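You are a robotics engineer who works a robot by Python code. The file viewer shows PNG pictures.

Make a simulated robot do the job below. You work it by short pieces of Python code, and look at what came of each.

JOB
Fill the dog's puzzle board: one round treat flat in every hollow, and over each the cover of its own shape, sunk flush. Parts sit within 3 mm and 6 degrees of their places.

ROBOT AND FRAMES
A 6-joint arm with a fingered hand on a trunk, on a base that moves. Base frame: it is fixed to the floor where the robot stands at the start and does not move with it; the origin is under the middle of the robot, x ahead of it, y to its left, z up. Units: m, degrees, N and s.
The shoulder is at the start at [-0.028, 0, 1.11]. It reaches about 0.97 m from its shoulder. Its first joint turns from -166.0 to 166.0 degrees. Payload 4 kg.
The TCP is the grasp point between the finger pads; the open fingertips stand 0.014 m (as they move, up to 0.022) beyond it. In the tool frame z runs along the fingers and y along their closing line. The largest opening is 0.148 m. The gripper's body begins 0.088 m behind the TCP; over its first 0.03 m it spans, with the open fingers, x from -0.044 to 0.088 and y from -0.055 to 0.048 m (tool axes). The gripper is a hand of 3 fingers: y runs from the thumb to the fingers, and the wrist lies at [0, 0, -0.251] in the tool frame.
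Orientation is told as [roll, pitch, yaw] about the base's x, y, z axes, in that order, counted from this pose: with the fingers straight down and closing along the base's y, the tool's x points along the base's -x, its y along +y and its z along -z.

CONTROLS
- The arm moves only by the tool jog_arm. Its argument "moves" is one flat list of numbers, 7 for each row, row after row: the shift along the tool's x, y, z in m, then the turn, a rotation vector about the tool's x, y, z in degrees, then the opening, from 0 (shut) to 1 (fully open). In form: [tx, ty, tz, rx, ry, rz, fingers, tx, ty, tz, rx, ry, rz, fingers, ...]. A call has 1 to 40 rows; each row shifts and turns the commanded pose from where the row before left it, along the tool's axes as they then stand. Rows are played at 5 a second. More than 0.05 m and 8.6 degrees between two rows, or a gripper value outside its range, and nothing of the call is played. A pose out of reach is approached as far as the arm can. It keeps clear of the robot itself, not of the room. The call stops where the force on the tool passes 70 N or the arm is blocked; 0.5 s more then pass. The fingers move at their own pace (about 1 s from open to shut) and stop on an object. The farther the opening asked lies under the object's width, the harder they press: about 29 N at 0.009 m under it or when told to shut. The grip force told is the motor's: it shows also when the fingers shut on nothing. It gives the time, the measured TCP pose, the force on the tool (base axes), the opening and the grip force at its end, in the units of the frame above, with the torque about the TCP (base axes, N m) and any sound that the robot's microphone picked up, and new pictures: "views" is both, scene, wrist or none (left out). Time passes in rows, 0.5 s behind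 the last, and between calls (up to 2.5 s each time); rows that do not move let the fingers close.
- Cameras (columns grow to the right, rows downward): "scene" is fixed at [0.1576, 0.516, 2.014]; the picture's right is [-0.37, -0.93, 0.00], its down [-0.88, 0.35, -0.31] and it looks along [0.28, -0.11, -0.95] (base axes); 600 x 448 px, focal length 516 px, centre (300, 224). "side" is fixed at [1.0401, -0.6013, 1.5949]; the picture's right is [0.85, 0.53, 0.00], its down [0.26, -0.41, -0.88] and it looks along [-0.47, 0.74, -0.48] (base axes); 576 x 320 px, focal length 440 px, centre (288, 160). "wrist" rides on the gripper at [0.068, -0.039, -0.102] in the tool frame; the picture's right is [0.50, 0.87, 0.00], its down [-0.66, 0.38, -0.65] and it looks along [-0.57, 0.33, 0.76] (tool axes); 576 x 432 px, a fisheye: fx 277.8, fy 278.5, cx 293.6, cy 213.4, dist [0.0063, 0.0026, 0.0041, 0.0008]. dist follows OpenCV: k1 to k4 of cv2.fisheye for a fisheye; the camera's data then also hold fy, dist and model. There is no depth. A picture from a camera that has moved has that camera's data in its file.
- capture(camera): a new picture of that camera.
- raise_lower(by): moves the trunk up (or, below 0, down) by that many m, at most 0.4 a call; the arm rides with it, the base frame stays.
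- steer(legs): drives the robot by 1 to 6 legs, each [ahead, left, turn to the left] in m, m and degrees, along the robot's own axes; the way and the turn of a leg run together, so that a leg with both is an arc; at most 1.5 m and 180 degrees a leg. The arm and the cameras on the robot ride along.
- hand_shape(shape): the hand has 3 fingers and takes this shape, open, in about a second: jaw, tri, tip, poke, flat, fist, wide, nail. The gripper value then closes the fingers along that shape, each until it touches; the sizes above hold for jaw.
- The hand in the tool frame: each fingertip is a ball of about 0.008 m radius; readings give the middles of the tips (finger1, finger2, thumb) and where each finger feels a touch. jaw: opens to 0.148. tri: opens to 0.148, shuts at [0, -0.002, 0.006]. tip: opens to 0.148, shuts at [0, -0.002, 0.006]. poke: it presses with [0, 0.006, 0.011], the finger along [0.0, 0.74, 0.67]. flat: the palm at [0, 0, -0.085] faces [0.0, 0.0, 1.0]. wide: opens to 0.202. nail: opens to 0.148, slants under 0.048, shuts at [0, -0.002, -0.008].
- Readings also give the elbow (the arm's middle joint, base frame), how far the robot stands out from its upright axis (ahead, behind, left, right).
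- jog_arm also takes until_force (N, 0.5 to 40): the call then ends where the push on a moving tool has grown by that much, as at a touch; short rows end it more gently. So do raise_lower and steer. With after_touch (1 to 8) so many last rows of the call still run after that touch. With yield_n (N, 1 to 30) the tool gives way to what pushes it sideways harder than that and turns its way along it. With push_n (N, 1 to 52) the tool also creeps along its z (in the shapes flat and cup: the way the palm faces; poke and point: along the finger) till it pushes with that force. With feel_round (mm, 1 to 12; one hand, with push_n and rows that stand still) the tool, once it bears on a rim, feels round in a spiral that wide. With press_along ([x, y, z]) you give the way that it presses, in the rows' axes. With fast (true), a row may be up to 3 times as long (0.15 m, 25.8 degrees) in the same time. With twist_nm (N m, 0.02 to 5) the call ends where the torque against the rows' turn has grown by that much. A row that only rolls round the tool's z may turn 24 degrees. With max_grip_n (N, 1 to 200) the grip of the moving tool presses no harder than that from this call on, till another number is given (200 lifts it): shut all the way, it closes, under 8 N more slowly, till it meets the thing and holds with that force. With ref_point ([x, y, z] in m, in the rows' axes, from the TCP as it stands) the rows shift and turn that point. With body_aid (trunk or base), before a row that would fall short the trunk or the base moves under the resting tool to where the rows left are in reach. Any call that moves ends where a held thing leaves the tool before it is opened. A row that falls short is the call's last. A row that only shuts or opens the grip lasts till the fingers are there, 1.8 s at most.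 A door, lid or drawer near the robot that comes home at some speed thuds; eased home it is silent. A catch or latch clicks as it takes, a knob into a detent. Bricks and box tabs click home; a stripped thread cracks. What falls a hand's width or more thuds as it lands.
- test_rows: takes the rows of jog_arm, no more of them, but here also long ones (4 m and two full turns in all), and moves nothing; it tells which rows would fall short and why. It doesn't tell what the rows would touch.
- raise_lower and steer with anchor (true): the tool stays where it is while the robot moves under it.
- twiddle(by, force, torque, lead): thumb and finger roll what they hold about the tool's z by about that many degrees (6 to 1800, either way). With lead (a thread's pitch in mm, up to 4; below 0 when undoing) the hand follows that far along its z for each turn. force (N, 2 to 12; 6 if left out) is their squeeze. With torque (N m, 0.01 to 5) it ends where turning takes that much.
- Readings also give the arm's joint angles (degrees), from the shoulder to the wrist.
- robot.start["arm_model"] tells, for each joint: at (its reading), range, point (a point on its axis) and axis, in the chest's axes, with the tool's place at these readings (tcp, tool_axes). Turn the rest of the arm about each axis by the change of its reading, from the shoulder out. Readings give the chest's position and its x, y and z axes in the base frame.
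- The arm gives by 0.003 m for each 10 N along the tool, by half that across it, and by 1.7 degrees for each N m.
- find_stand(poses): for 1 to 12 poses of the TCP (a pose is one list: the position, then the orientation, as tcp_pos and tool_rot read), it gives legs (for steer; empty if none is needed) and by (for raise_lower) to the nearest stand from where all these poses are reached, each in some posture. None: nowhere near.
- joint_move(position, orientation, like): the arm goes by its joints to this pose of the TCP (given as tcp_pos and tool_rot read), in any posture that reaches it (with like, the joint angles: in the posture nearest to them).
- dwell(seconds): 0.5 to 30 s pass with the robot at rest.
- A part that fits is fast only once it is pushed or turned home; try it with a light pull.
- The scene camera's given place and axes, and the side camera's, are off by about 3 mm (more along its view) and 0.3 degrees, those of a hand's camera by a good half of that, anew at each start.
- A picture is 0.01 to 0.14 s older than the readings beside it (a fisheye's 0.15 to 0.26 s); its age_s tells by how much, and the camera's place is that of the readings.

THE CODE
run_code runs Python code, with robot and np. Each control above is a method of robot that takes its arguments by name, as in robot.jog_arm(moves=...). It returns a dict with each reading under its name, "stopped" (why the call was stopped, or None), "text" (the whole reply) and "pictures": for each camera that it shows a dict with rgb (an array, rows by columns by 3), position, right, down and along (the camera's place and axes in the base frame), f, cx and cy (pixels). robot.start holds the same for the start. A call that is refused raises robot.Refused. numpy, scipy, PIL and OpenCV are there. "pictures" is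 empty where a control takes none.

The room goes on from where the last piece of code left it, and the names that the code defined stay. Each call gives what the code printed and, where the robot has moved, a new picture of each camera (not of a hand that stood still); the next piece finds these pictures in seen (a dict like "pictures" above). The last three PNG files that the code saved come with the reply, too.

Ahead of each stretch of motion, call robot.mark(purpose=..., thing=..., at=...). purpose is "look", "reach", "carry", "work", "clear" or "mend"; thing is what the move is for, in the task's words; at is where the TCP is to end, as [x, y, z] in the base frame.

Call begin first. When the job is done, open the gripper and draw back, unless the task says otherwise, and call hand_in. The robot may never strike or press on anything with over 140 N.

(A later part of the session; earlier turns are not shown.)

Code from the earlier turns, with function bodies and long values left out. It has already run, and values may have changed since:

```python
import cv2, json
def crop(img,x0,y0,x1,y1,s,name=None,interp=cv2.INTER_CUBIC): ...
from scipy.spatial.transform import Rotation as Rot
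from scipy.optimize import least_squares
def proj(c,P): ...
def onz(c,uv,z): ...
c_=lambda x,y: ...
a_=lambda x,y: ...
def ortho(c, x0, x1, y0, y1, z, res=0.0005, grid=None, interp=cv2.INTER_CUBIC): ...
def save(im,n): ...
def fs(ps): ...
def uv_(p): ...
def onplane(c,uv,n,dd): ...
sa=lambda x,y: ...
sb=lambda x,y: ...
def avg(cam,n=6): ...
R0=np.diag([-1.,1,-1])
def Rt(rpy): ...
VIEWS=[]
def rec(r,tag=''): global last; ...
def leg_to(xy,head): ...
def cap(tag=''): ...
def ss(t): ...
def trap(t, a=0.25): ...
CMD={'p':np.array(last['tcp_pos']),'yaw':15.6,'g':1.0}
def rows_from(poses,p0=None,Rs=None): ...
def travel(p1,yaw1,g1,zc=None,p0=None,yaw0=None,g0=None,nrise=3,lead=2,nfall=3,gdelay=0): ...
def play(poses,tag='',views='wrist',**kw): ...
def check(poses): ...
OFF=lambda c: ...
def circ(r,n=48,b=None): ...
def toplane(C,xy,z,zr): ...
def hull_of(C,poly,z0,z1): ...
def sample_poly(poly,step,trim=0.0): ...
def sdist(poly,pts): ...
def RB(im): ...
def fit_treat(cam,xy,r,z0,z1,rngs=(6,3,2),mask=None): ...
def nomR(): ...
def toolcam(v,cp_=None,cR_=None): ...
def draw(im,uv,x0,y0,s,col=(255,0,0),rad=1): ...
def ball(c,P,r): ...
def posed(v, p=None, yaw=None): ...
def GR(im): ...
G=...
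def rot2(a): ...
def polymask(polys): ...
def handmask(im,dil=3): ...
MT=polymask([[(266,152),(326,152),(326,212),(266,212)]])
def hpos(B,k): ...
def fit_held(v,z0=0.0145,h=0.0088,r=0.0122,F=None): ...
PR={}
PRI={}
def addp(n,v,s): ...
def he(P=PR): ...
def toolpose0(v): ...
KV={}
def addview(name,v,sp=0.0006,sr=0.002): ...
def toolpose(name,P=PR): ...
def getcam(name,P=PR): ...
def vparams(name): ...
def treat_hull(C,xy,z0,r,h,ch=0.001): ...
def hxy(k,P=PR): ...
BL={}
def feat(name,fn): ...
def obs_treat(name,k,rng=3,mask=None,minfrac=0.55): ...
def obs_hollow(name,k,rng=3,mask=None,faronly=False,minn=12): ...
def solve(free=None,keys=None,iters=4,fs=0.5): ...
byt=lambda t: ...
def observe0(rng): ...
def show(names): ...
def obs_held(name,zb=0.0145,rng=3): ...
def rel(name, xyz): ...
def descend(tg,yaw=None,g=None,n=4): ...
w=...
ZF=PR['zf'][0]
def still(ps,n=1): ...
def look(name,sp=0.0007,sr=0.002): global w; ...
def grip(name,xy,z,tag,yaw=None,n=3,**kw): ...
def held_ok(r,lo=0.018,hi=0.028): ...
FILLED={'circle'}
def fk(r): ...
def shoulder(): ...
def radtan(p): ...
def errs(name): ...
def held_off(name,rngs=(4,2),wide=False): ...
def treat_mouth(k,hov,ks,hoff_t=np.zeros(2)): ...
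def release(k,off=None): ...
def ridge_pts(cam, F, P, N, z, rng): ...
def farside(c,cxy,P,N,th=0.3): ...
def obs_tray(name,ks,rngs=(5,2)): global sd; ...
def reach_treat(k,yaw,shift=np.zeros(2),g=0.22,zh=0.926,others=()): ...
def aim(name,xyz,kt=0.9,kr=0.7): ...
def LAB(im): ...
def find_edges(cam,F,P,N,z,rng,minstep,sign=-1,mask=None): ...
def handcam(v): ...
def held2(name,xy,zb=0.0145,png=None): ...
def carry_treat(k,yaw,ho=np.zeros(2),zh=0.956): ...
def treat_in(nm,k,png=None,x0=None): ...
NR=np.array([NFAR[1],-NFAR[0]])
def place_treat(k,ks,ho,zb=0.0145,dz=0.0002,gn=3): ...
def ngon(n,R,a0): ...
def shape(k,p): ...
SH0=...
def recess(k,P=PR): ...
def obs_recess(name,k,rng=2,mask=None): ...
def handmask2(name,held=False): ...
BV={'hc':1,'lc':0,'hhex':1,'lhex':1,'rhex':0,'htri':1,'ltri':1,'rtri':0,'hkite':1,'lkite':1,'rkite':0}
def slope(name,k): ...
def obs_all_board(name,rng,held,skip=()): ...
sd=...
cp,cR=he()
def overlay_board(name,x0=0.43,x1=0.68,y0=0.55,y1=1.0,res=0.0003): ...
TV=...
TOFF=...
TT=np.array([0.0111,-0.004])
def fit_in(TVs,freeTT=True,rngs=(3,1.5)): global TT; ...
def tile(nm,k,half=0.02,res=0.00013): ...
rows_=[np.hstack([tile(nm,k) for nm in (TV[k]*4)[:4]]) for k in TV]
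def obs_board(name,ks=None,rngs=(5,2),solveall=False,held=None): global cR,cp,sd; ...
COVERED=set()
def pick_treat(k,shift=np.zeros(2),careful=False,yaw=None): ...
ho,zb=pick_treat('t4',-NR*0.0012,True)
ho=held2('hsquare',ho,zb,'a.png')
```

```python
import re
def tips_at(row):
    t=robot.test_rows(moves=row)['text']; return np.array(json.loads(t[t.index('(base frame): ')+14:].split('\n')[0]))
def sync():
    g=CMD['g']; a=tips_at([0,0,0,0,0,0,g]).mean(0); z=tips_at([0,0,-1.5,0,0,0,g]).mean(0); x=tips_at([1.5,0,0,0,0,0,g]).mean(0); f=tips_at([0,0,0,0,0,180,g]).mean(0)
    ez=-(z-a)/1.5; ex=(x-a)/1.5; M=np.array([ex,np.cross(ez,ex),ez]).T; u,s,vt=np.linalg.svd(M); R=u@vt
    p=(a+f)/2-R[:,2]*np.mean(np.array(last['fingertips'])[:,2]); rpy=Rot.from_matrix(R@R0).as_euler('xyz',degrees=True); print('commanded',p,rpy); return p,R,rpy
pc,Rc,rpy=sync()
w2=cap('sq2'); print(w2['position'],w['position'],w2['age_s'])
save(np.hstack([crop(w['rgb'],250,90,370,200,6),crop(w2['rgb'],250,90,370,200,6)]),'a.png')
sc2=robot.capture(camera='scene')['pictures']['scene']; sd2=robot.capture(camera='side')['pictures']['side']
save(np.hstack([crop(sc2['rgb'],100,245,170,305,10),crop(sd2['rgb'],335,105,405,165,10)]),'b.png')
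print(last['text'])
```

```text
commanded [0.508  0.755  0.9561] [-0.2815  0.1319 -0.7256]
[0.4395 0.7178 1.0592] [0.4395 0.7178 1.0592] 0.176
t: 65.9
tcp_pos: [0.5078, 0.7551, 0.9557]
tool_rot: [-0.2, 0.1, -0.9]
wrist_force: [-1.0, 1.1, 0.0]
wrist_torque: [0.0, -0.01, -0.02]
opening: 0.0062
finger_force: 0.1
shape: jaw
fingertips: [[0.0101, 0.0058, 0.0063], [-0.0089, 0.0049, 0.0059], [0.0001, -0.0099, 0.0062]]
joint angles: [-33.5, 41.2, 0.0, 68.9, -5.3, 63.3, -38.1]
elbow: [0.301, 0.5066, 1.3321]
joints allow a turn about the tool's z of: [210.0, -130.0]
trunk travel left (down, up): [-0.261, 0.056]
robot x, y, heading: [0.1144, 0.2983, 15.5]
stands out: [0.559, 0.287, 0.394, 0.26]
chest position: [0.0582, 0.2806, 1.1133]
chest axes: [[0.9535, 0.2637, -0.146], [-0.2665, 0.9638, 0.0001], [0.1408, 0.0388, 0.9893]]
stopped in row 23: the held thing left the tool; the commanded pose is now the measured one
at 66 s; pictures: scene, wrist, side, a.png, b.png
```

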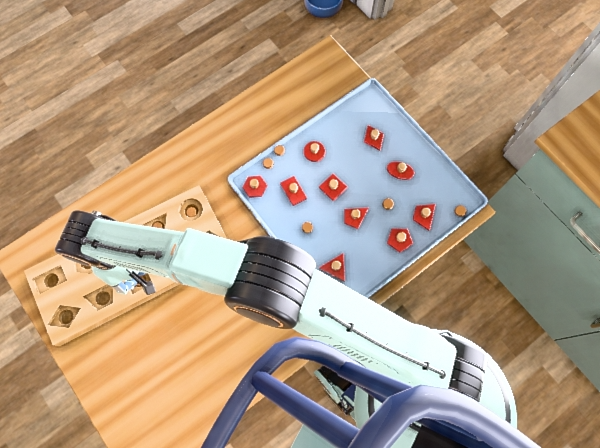

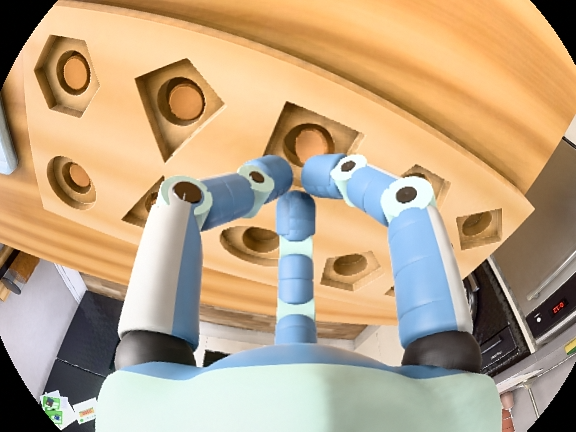

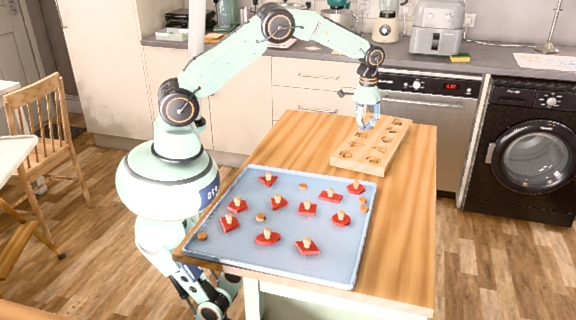

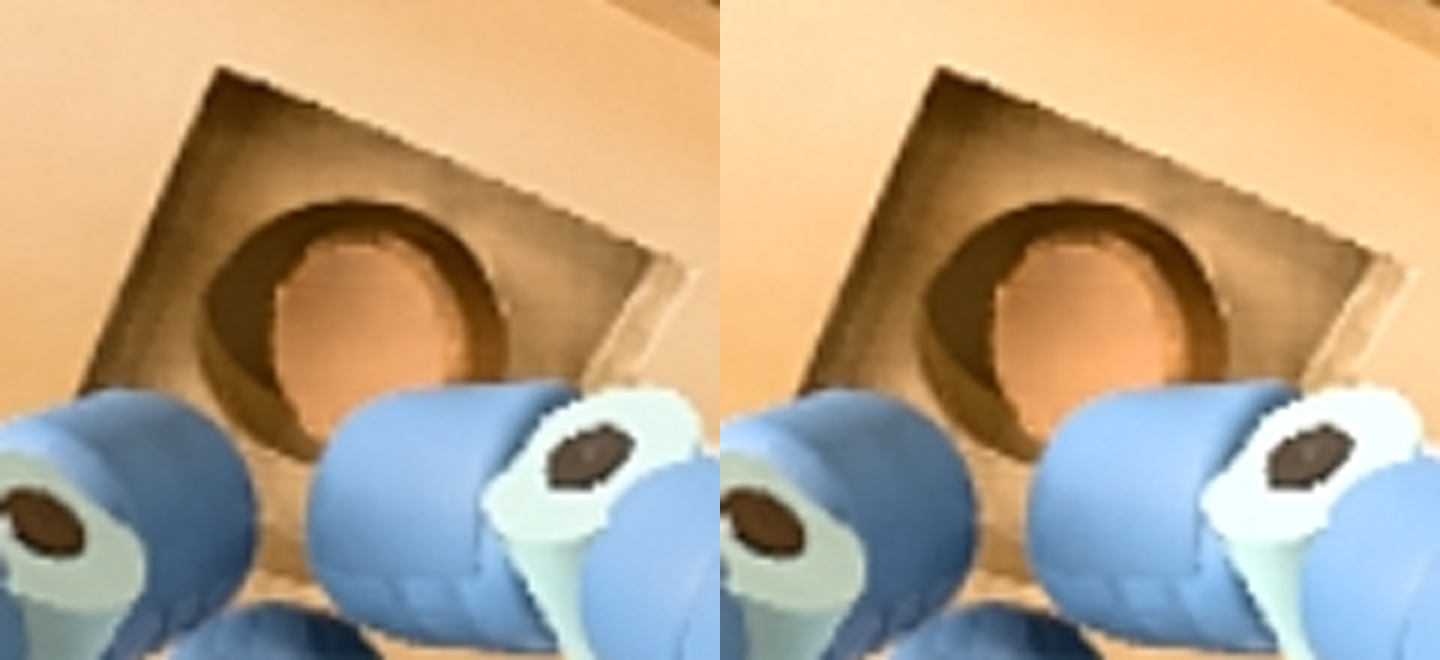

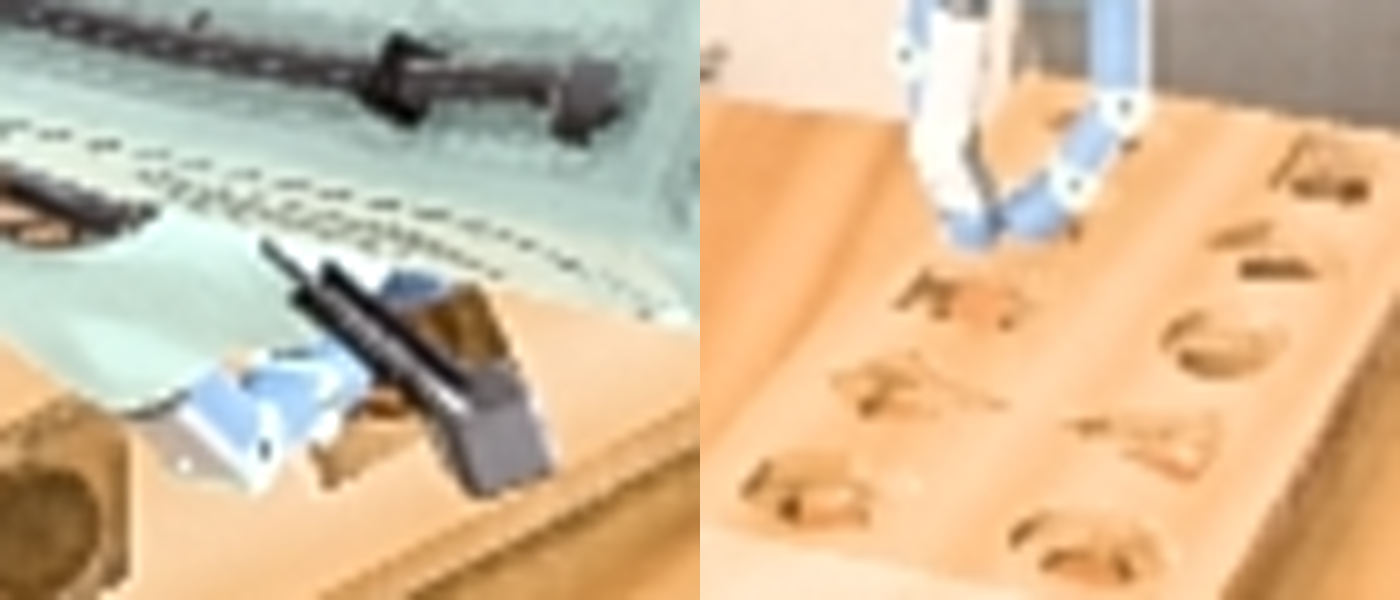

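```python
c=getcam('hsquare'); cxy=hxy('square'); ZR=PR['bz'][0]; ZT=PR['bz'].sum(); ZB=ZR-0.014
face=np.array([(425,330),(428,268),(462,217),(515,210),(575,235),(612,285),(622,340),(432,385),(455,430)])/7+[235,100]-0.5
side=np.array([(695,330),(688,275),(690,365)])/7+[235,100]-0.5
def tcirc(x,r,zl,n=120):
    t,a=x[3],x[4]; u=np.array([np.cos(a),np.sin(a),0]); v=np.array([-np.sin(a),np.cos(a),0]); e=u*np.cos(t)+[0,0,np.sin(t)]; nrm=np.cross(e,v); q=circ(r,n)
    return np.r_[cxy,ZB]+x[:3]+q[:,:1]*e+q[:,1:]*v+zl*nrm
def res(x):
    U=proj(c,tcirc(x,0.011,0.0055,400)); r1=[np.linalg.norm(U-p,axis=1).min() for p in face]
    low=np.vstack([tcirc(x,0.0125,-0.0042),tcirc(x,0.0112,-0.0055)])[:,2].min()-ZB
    return np.r_[r1,low*1000]
s=least_squares(res,[-0.001,0.003,0.012,0.6,2.1],x_scale=[1e-3,1e-3,1e-3,.1,.1]); xs=s.x; print(xs[:3]*1000,np.degrees(xs[3:]),s.fun)
top=tcirc(xs,0.0118,0.0050); hi=top[top[:,2].argmax()]; print('highest',hi,hi[:2]-cxy)
bot=tcirc(xs,0.0125,-0.0045); print('upper bottom edge',bot[bot[:,2].argmax()]-np.r_[cxy,0],'lowest',bot[bot[:,2].argmin()]-np.r_[cxy,0])
im=crop(w2['rgb'],250,90,370,200,9); draw(im,proj(c,tcirc(xs,0.011,0.0055,60)),250,90,9,(0,255,0)); draw(im,proj(c,bot[::2]),250,90,9,(255,0,0)); save(im,'a.png')
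for k in ('kite','hex','circle'): TV[k].append('hsquare')
fit_in(TV)
```

```text
[-0.7067  3.6014 11.7357] [42.5035 96.104 ] [0.9524 0.1543 0.9681 0.2571 0.2088 0.2281 0.2163 0.1156 0.923  0.1138]
highest [0.5029 0.7711 0.9164] [-0.0013  0.0089]
upper bottom edge [-0.002   0.0158  0.9099] lowest [-0.0001 -0.0025  0.893 ]
top face r,dz [10.9906 -2.767 ] {'circle': ([-1.1, 2.0], 2.3), 'hex': ([1.5, -0.1], 1.5), 'tri': ([3.0, 0.5], 3.0), 'kite': ([0.6, 2.7], 2.7)} 0.19811153921633248
at 66 s; pictures: a.png
```

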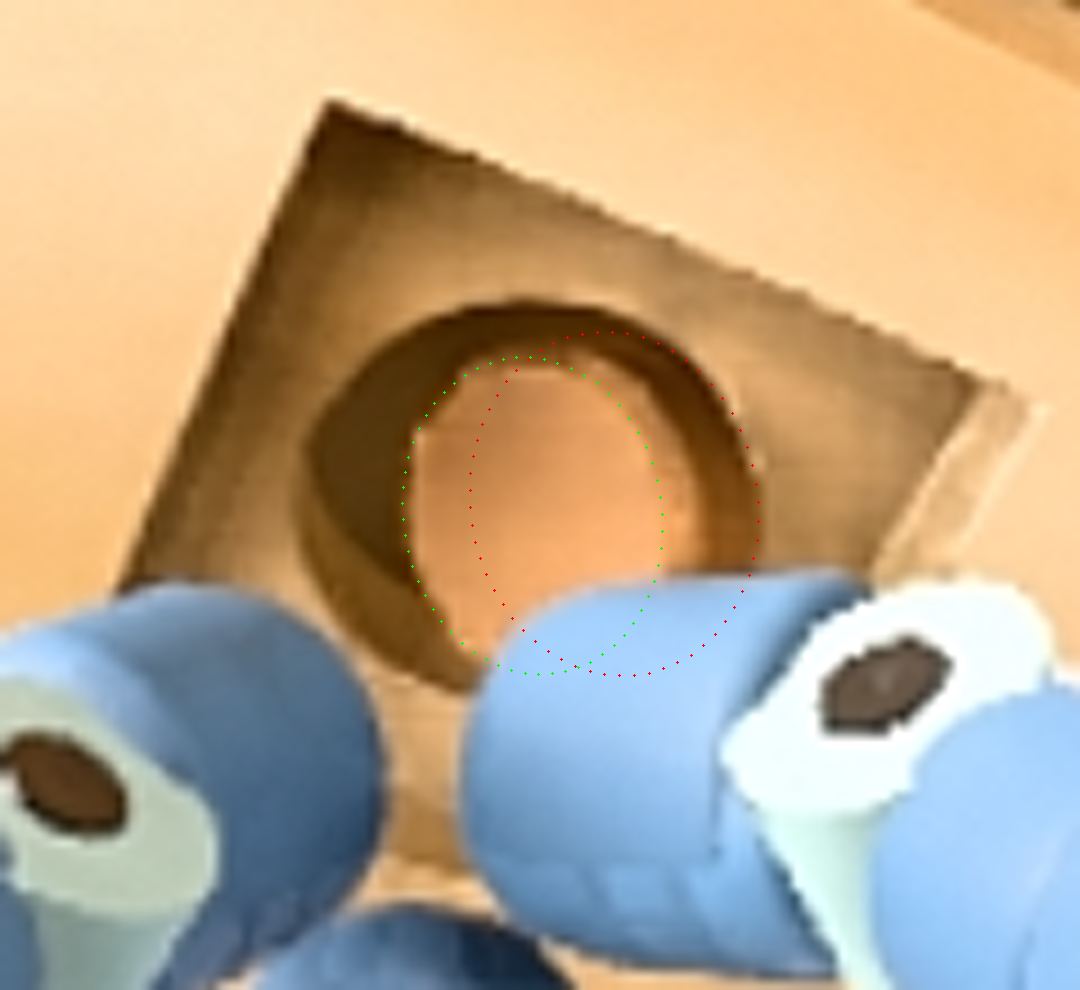

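```python
from scipy.spatial.transform import Slerp
CMD.update(p=pc.copy(),yaw=float(rpy[2]),R=Rc.copy(),g=0.0)
def asR(y): return Rt([0,0,y]) if np.ndim(y)==0 else y
def rows_from(poses):
    p=np.array(CMD['p']); R=CMD['R']; out=[]
    for (q,yaw,g) in poses:
        Rn=asR(yaw); d=R.T@(np.array(q)-p); rv=Rot.from_matrix(R.T@Rn).as_rotvec(degrees=True)
        out+= [*map(float,d),*map(float,rv),float(np.clip(g,0,1))]; p=np.array(q); R=Rn
    return out
def play(poses,tag='',views='wrist',**kw):
    rows=rows_from(poses)
    r=rec(robot.jog_arm(moves=rows,views=views,**kw),tag)
    y=poses[-1][1]; CMD.update(p=np.array(poses[-1][0]),R=asR(y),g=poses[-1][2])
    if np.ndim(y)==0: CMD['yaw']=y
    print(tag,'t',r['t'],'stop',r['stopped'],'pos',r['tcp_pos'],'err mm',np.round((np.array(r['tcp_pos'])-CMD['p'])*1000,1),'rot',r['tool_rot'],'F',r['wrist_force'],'open',r['opening'],'ff',r['finger_force'])
    if r['stopped']:
        p,R,e=sync(); CMD.update(p=p,R=R)
        if np.ndim(y)==0: CMD['yaw']=float(e[2])
    if VIEWS and views=='wrist': VIEWS[-1]['cmd']=(CMD['p'].copy(),CMD['yaw'])
    return r
def tiltR(yaw,beta=14):
    a=np.radians(yaw+30); return Rot.from_rotvec(np.radians(beta)*np.array([-np.sin(a),np.cos(a),0])).as_matrix()@Rt([0,0,yaw])
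GN=0.55; TIP=np.array([-0.0485*np.cos(np.radians(30)),0.0485*0.5,0.006])
RN=tiltR(0); print((RN@np.array([TIP,TIP*[-1,1,1],[0,-0.0485,0.006]]).T).T)
U=np.array([np.cos(np.radians(97)),np.sin(np.radians(97))])
ball_at=np.r_[hxy('square')+U*0.0165,0.935]; p1=ball_at-RN@TIP
sl=Slerp([0,1],Rot.from_matrix([CMD['R'],RN])); p0=CMD['p'].copy()
ps=still([(p0+(p1-p0)*float(ss(i/5)),sl(float(ss(i/5))).as_matrix(),GN*min(1,i/2)) for i in range(1,6)],2); print(p1,check(ps))
robot.mark(purpose='mend',thing='tilted treat in the square hollow',at=p1.tolist())
r=play(ps,'over square'); CMD['yaw']=0; print(r['fingertips']); FILLED.add('square'); look('n1',0.001); obs_board('n1')
p,R=toolpose('n1'); print('ball',p+R@w['tips'][1],ball_at)
crop(w['rgb'],180,120,420,340,5,'a.png');
```

```text
[[ 0.0395  0.0228 -0.0176]
 [-0.0426  0.0239  0.    ]
 [-0.0006 -0.0489  0.    ]]
[0.4627 0.7557 0.9526] every row is in reach
over square t 67.4 stop None pos [0.4618, 0.7558, 0.9525] err mm [-0.9  0.1 -0.1] rot [-7.0, 12.0, -0.6] F [-0.1, 0.7, -0.1] open 0.0811 ff 0.0
[[0.0417, 0.025, 0.0055], [-0.0415, 0.0236, 0.0058], [0.0002, -0.0487, 0.0056]]
n1 534 pose [0.4619 0.7562 0.9532] errs rtz [-0.1  0.9  0.7] rpy [-6.92 12.02 -0.55] res 0.15
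ball [0.5009 0.7786 0.9362] [0.5022 0.7786 0.935 ]
at 67 s; pictures: scene, wrist, side, a.png
```

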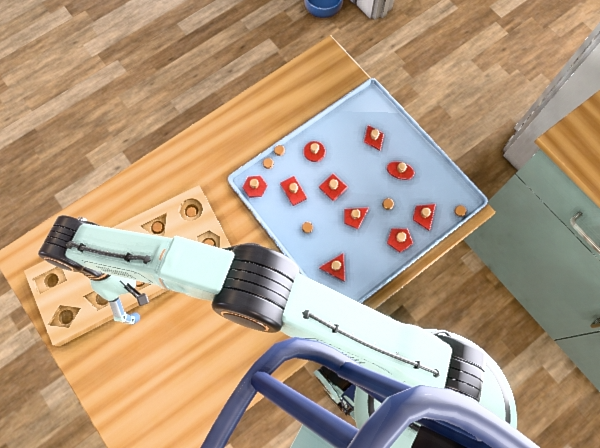

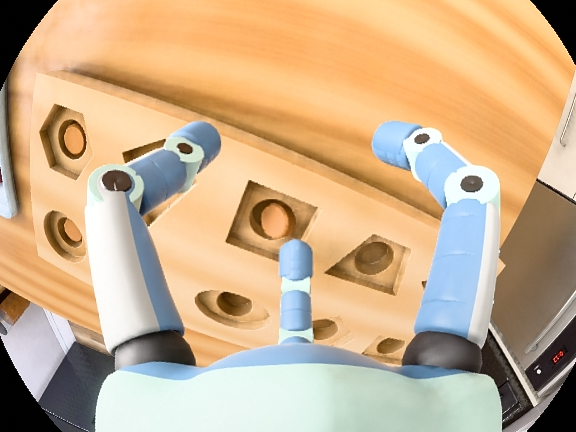

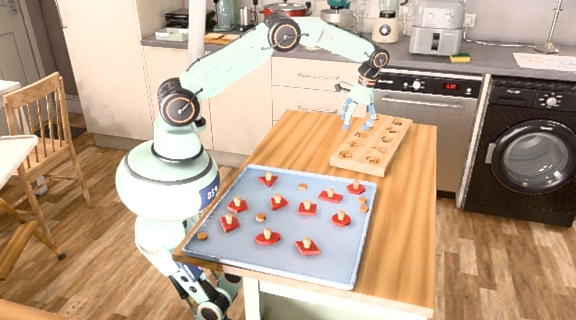

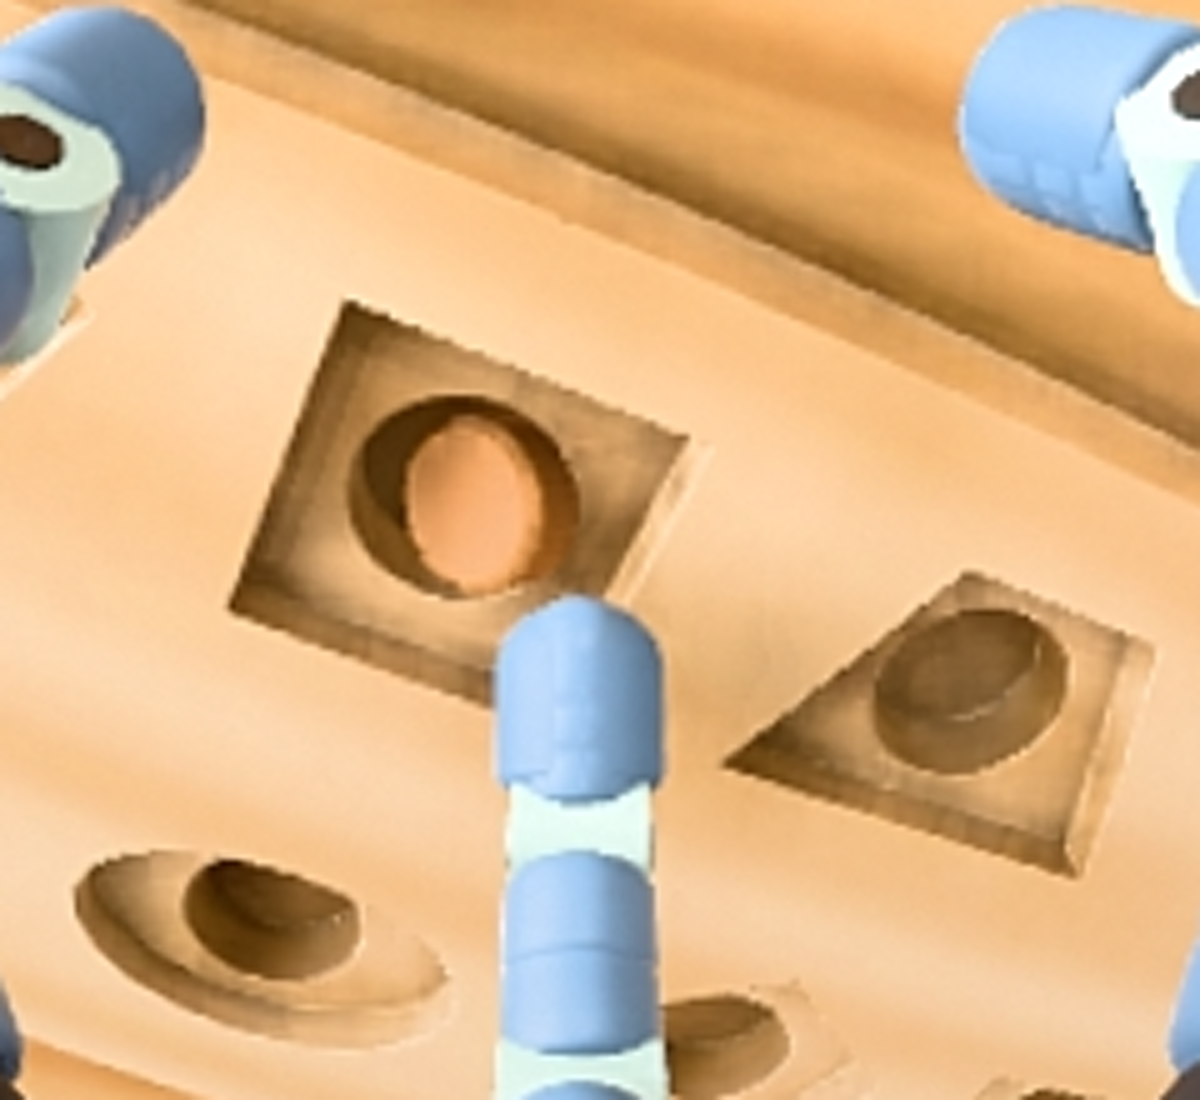

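```python
c2=getcam('n1')
face2=np.array([(406,490),(462,418),(531,500),(483,588),(420,442),(430,560),(512,450),(520,555)])/5+[180,120]-0.5
def res(x):
    T=tcirc(x,0.011,0.0055,600); U1=proj(c,T); U2=proj(c2,T)
    low=np.vstack([tcirc(x,0.0125,-0.0042),tcirc(x,0.0112,-0.0055)])[:,2].min()-ZB
    return np.r_[[np.linalg.norm(U1-p,axis=1).min() for p in face],[np.linalg.norm(U2-p,axis=1).min() for p in face2],low*1000]
s=least_squares(res,xs,x_scale=[1e-3,1e-3,1e-3,.1,.1]); xs=s.x; print(xs[:3]*1000,np.degrees(xs[3:]),s.fun.round(1))
U=np.array([np.cos(xs[4]),np.sin(xs[4])]); V=np.array([-U[1],U[0]]); lat=xs[:2]@V
def ballpos(name): p,R=toolpose(name); return p+R@TIP
e=ballpos('n1')-(CMD['p']+RN@TIP); print(e); e[2]=0.0005
def bp(xy,z): return (np.r_[xy,z]-e-RN@TIP,RN,GN)
base=hxy('square')+V*lat
path=[(16.5,.930),(16.5,.925),(16.5,.922),(16.2,.9205),(15.6,.919),(14.8,.9177),(13.6,.9167),(12.2,.916),(10.6,.9153),(9,.9146)]
r=play([bp(base+U*a/1000,z) for a,z in path],'push square',until_force=7); print(r['text'])
look('n2',0.001); crop(w['rgb'],200,160,380,320,6,'a.png');
```

```text
[-0.6232  3.7939 11.0293] [39.6099 94.8729] [ 0.9  0.2  1.   0.3  0.7  0.6  0.8  0.1  1.3  0.4  1.3  0.9  1.   0.3  0.6  0.9  0.5 -0.3]
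[-0.0008  0.0006  0.0008]
push square t 69.9 stop None pos [0.4634, 0.7488, 0.9313] err mm [-1.1  1.1 -0.4] rot [-6.9, 12.0, -0.6] F [-0.3, 0.1, 0.7] open 0.082 ff 0.1
t: 69.9
tcp_pos: [0.4634, 0.7488, 0.9313]
tool_rot: [-6.9, 12.0, -0.6]
wrist_force: [-0.3, 0.1, 0.7]
wrist_torque: [-0.02, 0.04, -0.01]
opening: 0.082
finger_force: 0.1
shape: jaw
fingertips: [[0.0417, 0.025, 0.0055], [-0.0428, 0.0232, 0.0059], [0.0002, -0.0487, 0.0056]]
joint angles: [-34.1, 47.0, 0.0, 63.3, 0.0, 75.7, -40.3]
elbow: [0.3102, 0.5225, 1.3005]
joints allow a turn about the tool's z of: [210.0, -130.0]
trunk travel left (down, up): [-0.261, 0.056]
robot x, y, heading: [0.1144, 0.2984, 15.5]
stands out: [0.576, 0.287, 0.413, 0.26]
chest position: [0.0582, 0.2807, 1.1133]
chest axes: [[0.9535, 0.2636, -0.146], [-0.2665, 0.9638, 0.0], [0.1407, 0.0389, 0.9893]]
at 70 s; pictures: scene, wrist, side, a.png
```

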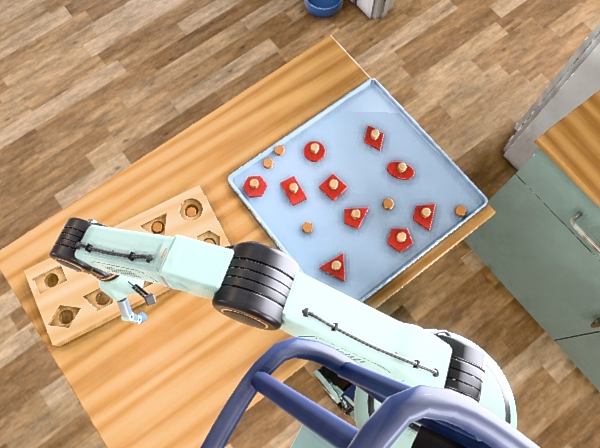

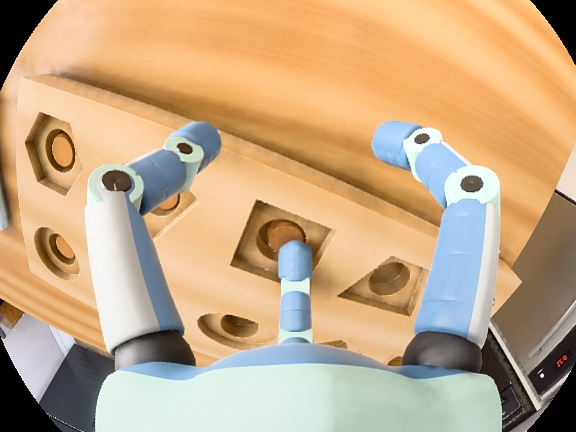

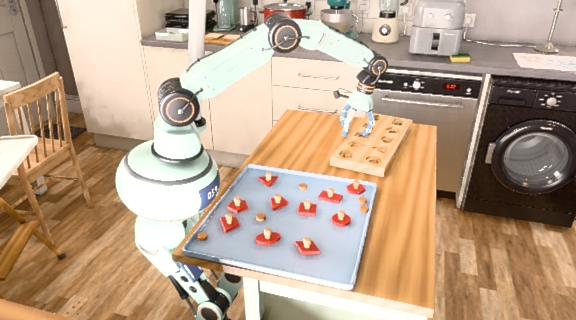

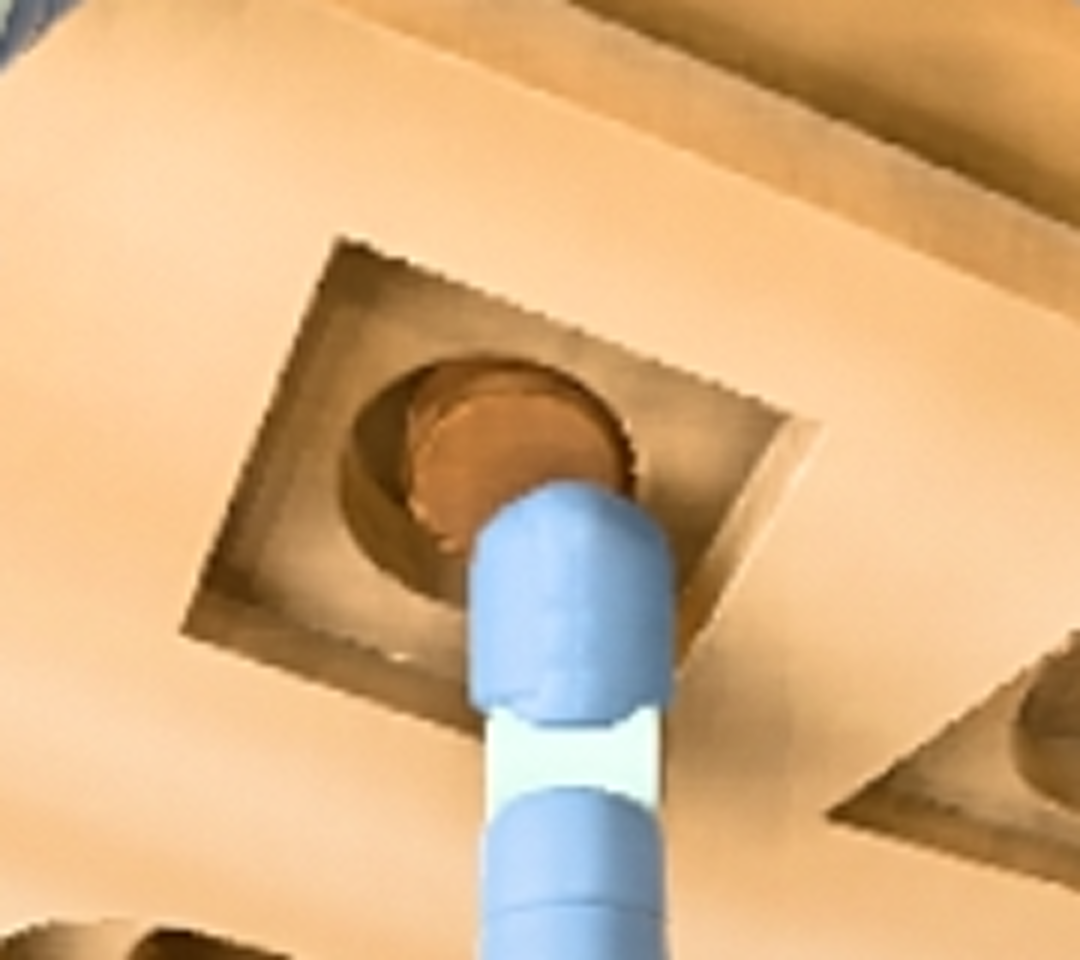

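```python
obs_board('n2'); TOFF['square']=np.array([-0.001,0.003]); TV['square']=['n2']; fit_in({'square':['n2']},False)
save(tile('n2','square'),'b.png')
e=ballpos('n2')-(CMD['p']+RN@TIP); print(e); e[2]=0.0
ZTT=PR['bz'][0]-0.003
def nudge(k,pre,gain=1.0):
    d=-TOFF[k]*gain; s0=hxy(k)+TOFF[k]; zc=ZTT+0.0085
    ps=pre+[bp(s0,z) for z in (zc+0.0015,zc+0.0005,zc-0.0005,zc-0.0015,zc-0.0025,zc-0.0035)]
    z=zc-0.0035
    ps+=[bp(s0+d*0.5,z-0.0004),bp(s0+d,z-0.0004),bp(s0+d,z-0.0004),bp(s0+d,z+0.003),bp(s0+d,z+0.010),bp(s0+d,z+0.018)]
    r=play(ps,'nudge '+k,until_force=1.8,after_touch=6); print(r['stopped'])
    if not r['stopped']: p,R,_=sync(); CMD.update(p=p,R=R)
    return r
s0=hxy('square')+TOFF['square']
robot.mark(purpose='mend',thing='treat in the square hollow, slide to the middle',at=bp(hxy('square'),0.9125)[0].tolist())
r=nudge('square',[bp(s0+U*0.002,0.915),bp(s0,0.915)])
look('n3',0.002); obs_board('n3'); TOFF['square']*=0.3; TV['square']=['n3']; fit_in({'square':['n3']},False,rngs=(5,3,1.5)); save(tile('n3','square'),'c.png')
crop(w['rgb'],200,160,380,320,6,'a.png');
```

```text
n2 418 pose [0.4626 0.7483 0.9314] errs rtz [-0.7  1.8 -0.2] rpy [-6.86 12.02 -0.58] res 0.14
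top face r,dz [10.9906 -2.767 ] {'square': ([-0.5, 3.0], 3.1)} 0.2658878738193497
[-0.0019  0.0008 -0.0001]
nudge square t 73.7 stop None pos [0.4655, 0.7383, 0.9473] err mm [-1.1 -0.3  2.7] rot [-6.9, 11.9, -0.6] F [0.3, 0.1, -0.1] open 0.082 ff 0.2
None
commanded [0.4662 0.7391 0.9471] [-7.1014 12.0811 -0.7551]
n3 445 pose [0.4654 0.7384 0.9446] errs rtz [-1.   0.2 -2.5] rpy [-6.87 12.02 -0.56] res 0.15
top face r,dz [10.9906 -2.767 ] {'square': ([-0.8, 2.5], 2.7)} 0.24438553577845554
at 74 s; pictures: scene, wrist, side, b.png, c.png, a.png
```

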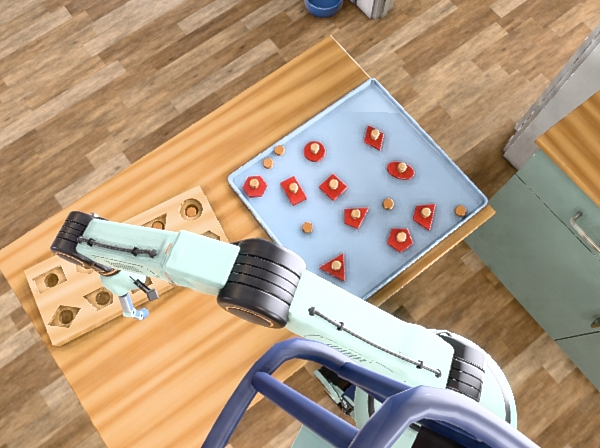

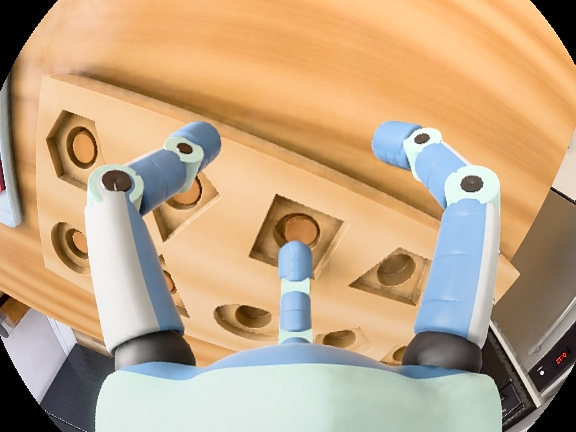

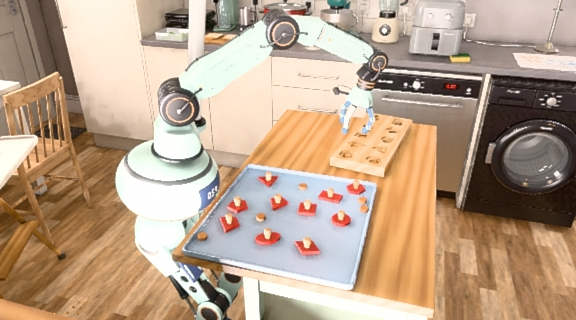

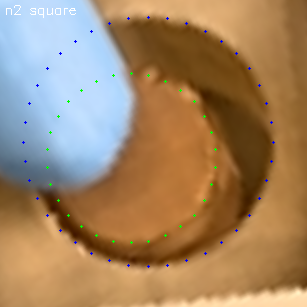

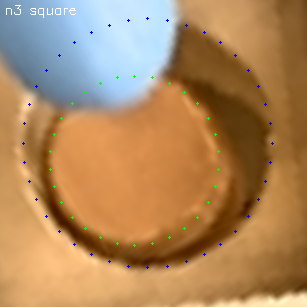

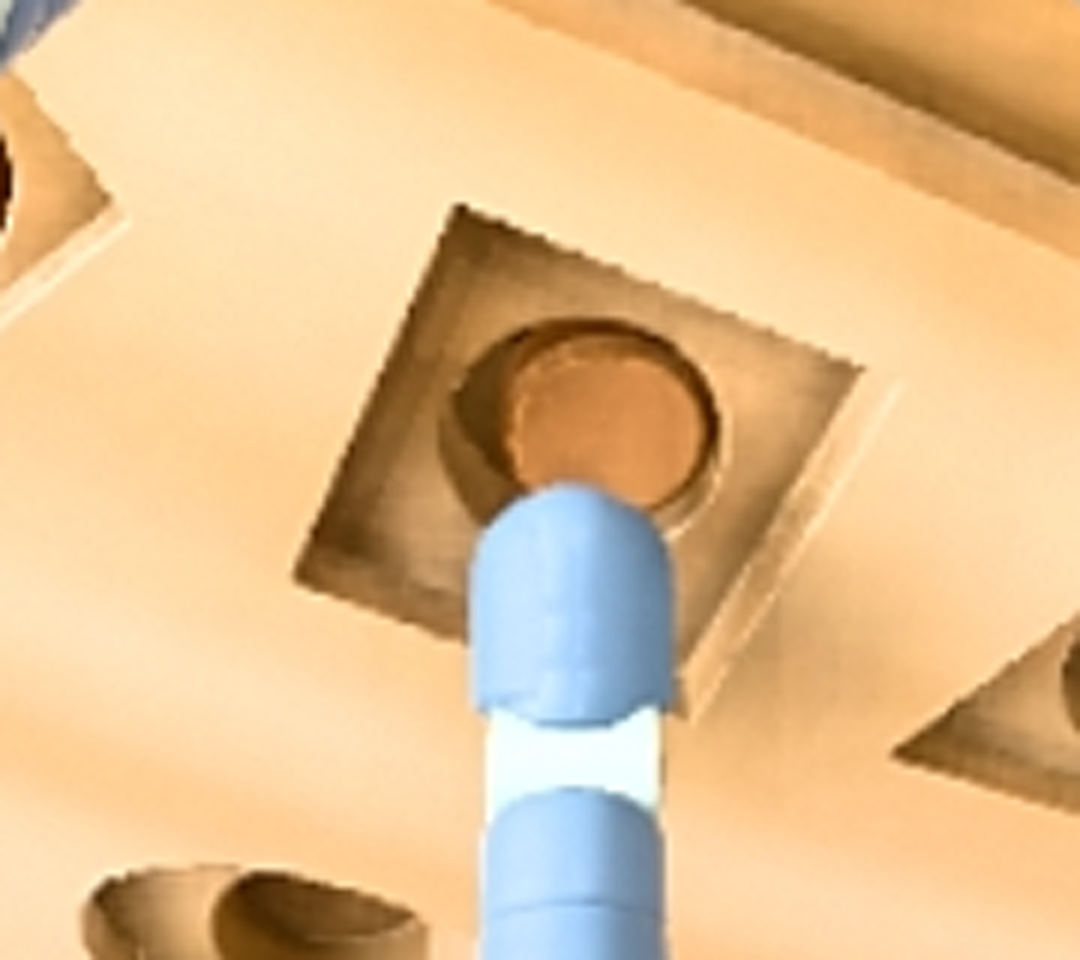

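```python
print(last['text'])
def nudge2(k,pre,gain=1.2,dz=-0.002):
    d=-TOFF[k]*gain; s0=hxy(k)+TOFF[k]; zc=ZTT+0.0085; z=zc+dz
    ps=pre+[bp(s0,zc+0.002),bp(s0,zc-0.0005),bp(s0,z),bp(s0+d/3,z),bp(s0+d*2/3,z),bp(s0+d,z),bp(s0+d,z)]
    r=play(ps,'nudge '+k); print(r.get('touch'),r['fingertips'],r['wrist_torque']); nm='n_%s%d'%(k,len(KV)); look(nm,0.002); obs_board(nm)
    print('ball rel. hollow',np.round((ballpos(nm)-np.r_[hxy(k),ZTT])*1000,1),'start',TOFF[k]*1000)
    TOFF[k]=TOFF[k]*0.4; fit_in({k:[nm]},False,rngs=(5,3,1.5)); save(tile(nm,k),'c.png'); crop(w['rgb'],200,160,380,320,6,'a.png'); return r
e=np.array([-0.0012,0.0,0.0]); s0=hxy('square')+TOFF['square']
r=nudge2('square',[bp(s0,0.926),bp(s0,0.919)])
```

```text
t: 73.7
tcp_pos: [0.4655, 0.7383, 0.9473]
tool_rot: [-6.9, 11.9, -0.6]
wrist_force: [0.3, 0.1, -0.1]
wrist_torque: [-0.01, -0.03, 0.0]
opening: 0.082
finger_force: 0.2
shape: jaw
fingertips: [[0.0417, 0.025, 0.0055], [-0.0428, 0.0256, 0.0068], [0.0002, -0.0487, 0.0056]]
joint angles: [-33.5, 44.9, 0.0, 64.6, -0.1, 76.6, -40.9]
elbow: [0.3089, 0.5159, 1.3082]
joints allow a turn about the tool's z of: [210.0, -130.0]
a touch in row 8; it went on from row 9
trunk travel left (down, up): [-0.261, 0.056]
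robot x, y, heading: [0.1144, 0.2984, 15.5]
stands out: [0.576, 0.287, 0.403, 0.26]
chest position: [0.0581, 0.2806, 1.1133]
chest axes: [[0.9535, 0.2637, -0.1459], [-0.2665, 0.9638, 0.0001], [0.1406, 0.0388, 0.9893]]
nudge square t 75.7 stop None pos [0.4666, 0.74, 0.9285] err mm [0.5 1.1 0.4] rot [-6.8, 11.8, -0.5] F [0.0, 0.8, 2.6] open 0.0812 ff 0.0
[None, [-0.0432, 0.0243, 0.0153], None] [[0.0417, 0.025, 0.0055], [-0.0406, 0.0239, 0.0059], [0.0002, -0.0487, 0.0056]] [0.02, -0.08, 0.0]
n_square28 419 pose [0.4652 0.7394 0.9292] errs rtz [-0.2  1.   1.1] rpy [-6.76 11.84 -0.52] res 0.14
ball rel. hollow [0.5 0.2 7.9] start [-0.8068  2.5262]
top face r,dz [10.9906 -2.767 ] {'square': ([-2.2, 0.4], 2.2)} 0.26575269664864054
at 76 s; pictures: scene, wrist, side, c.png, a.png
```

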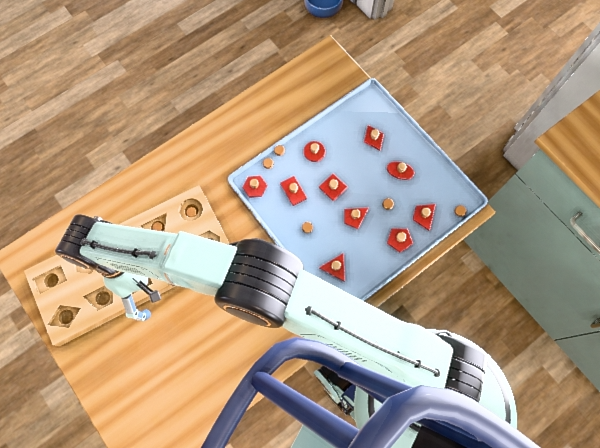

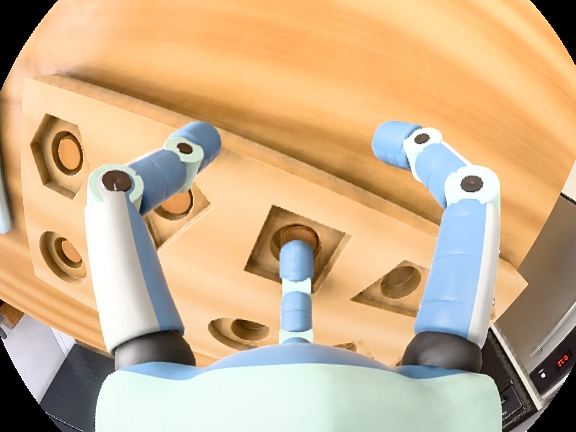

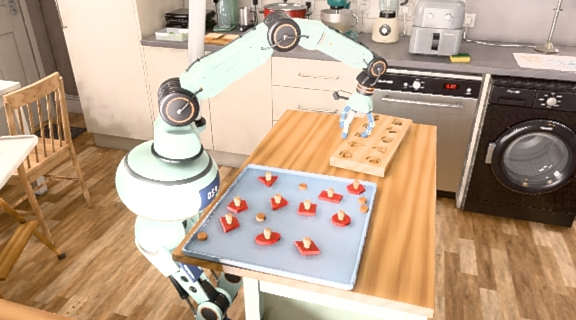

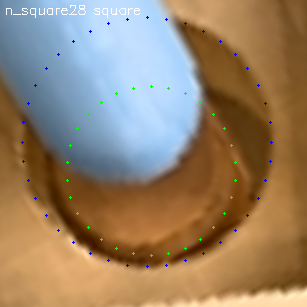

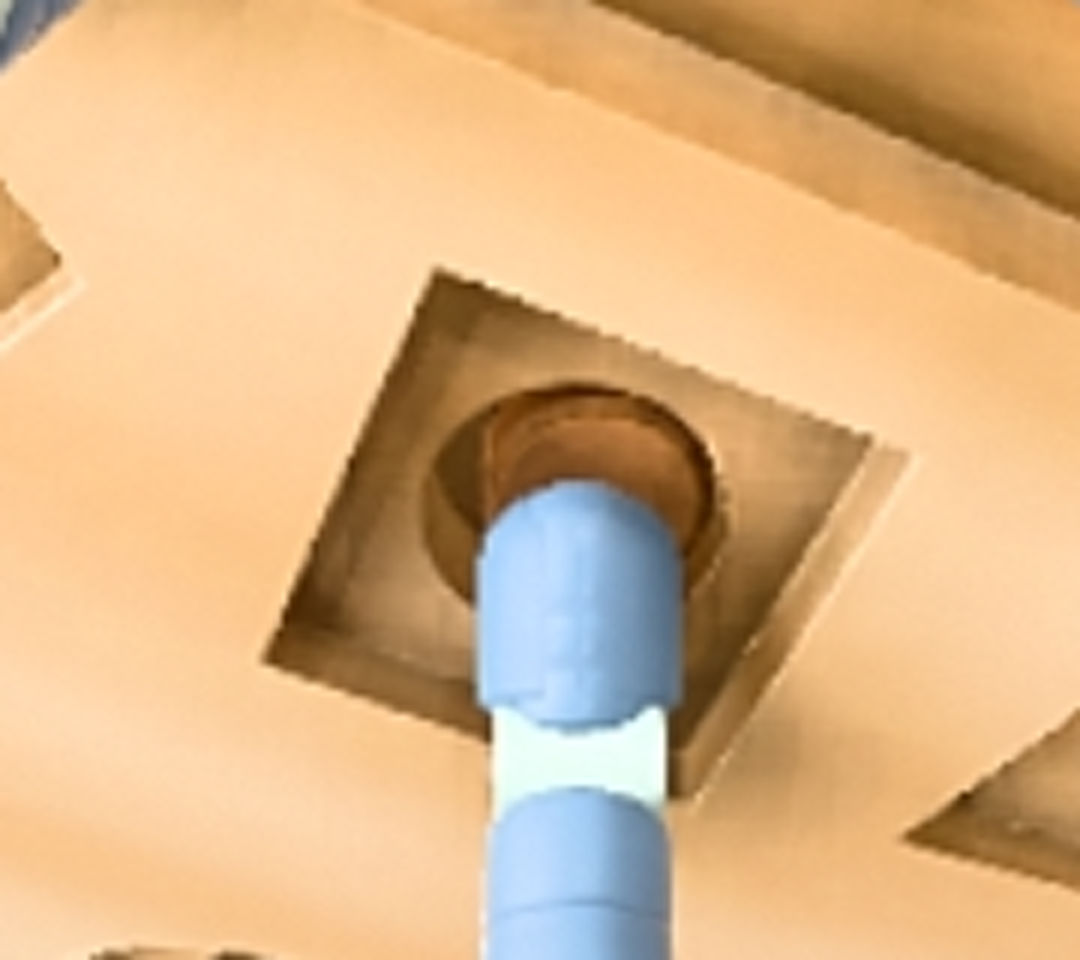

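```python
def shift_rows(ds): return [(CMD['p']+np.array(d),RN,GN) for d in ds]
dv=np.array([0.45,-0.89,0]); 
ps=shift_rows([dv*0.001,dv*0.002,dv*0.003,dv*0.003,dv*0.003+[0,0,0.003],dv*0.003+[0,0,0.010],dv*0.003+[0,0,0.018]])
e=np.array([-0.0012,0.0,0.0]); s0=hxy('kite')+TOFF['kite']; pk=bp(s0,0.932)[0]
ps+=[(q,RN,GN) for q,_,_ in travel(pk,0,GN,p0=ps[-1][0],yaw0=0,lead=0)]
robot.mark(purpose='mend',thing='treat in the kite hollow, slide to the middle',at=bp(hxy('kite'),0.9125)[0].tolist())
r=play(still(ps,1),'over kite'); look('n5',0.002); obs_board('n5')
TOFF['square']=np.array([0.,0.]); fit_in({'square':['n5'],'kite':['n5']},False,rngs=(5,3,1.5)); save(np.hstack([tile('n5','square'),tile('n5','kite')]),'c.png')
crop(w['rgb'],180,120,450,340,4,'a.png');
```

```text
over kite t 78.3 stop None pos [0.4742, 0.6588, 0.9504] err mm [-1.7  0.3  0.8] rot [-7.1, 12.1, -0.7] F [1.3, 0.8, -0.4] open 0.0814 ff 0.1
n5 407 pose [0.4727 0.6581 0.9503] errs rtz [-2.7  1.9  0.7] rpy [-7.03 12.16 -0.69] res 0.15
top face r,dz [10.9906 -2.767 ] {'square': ([-0.7, 1.6], 1.8), 'kite': ([0.7, 2.6], 2.7)} 0.1764764576264579
at 78 s; pictures: scene, wrist, side, c.png, a.png
```

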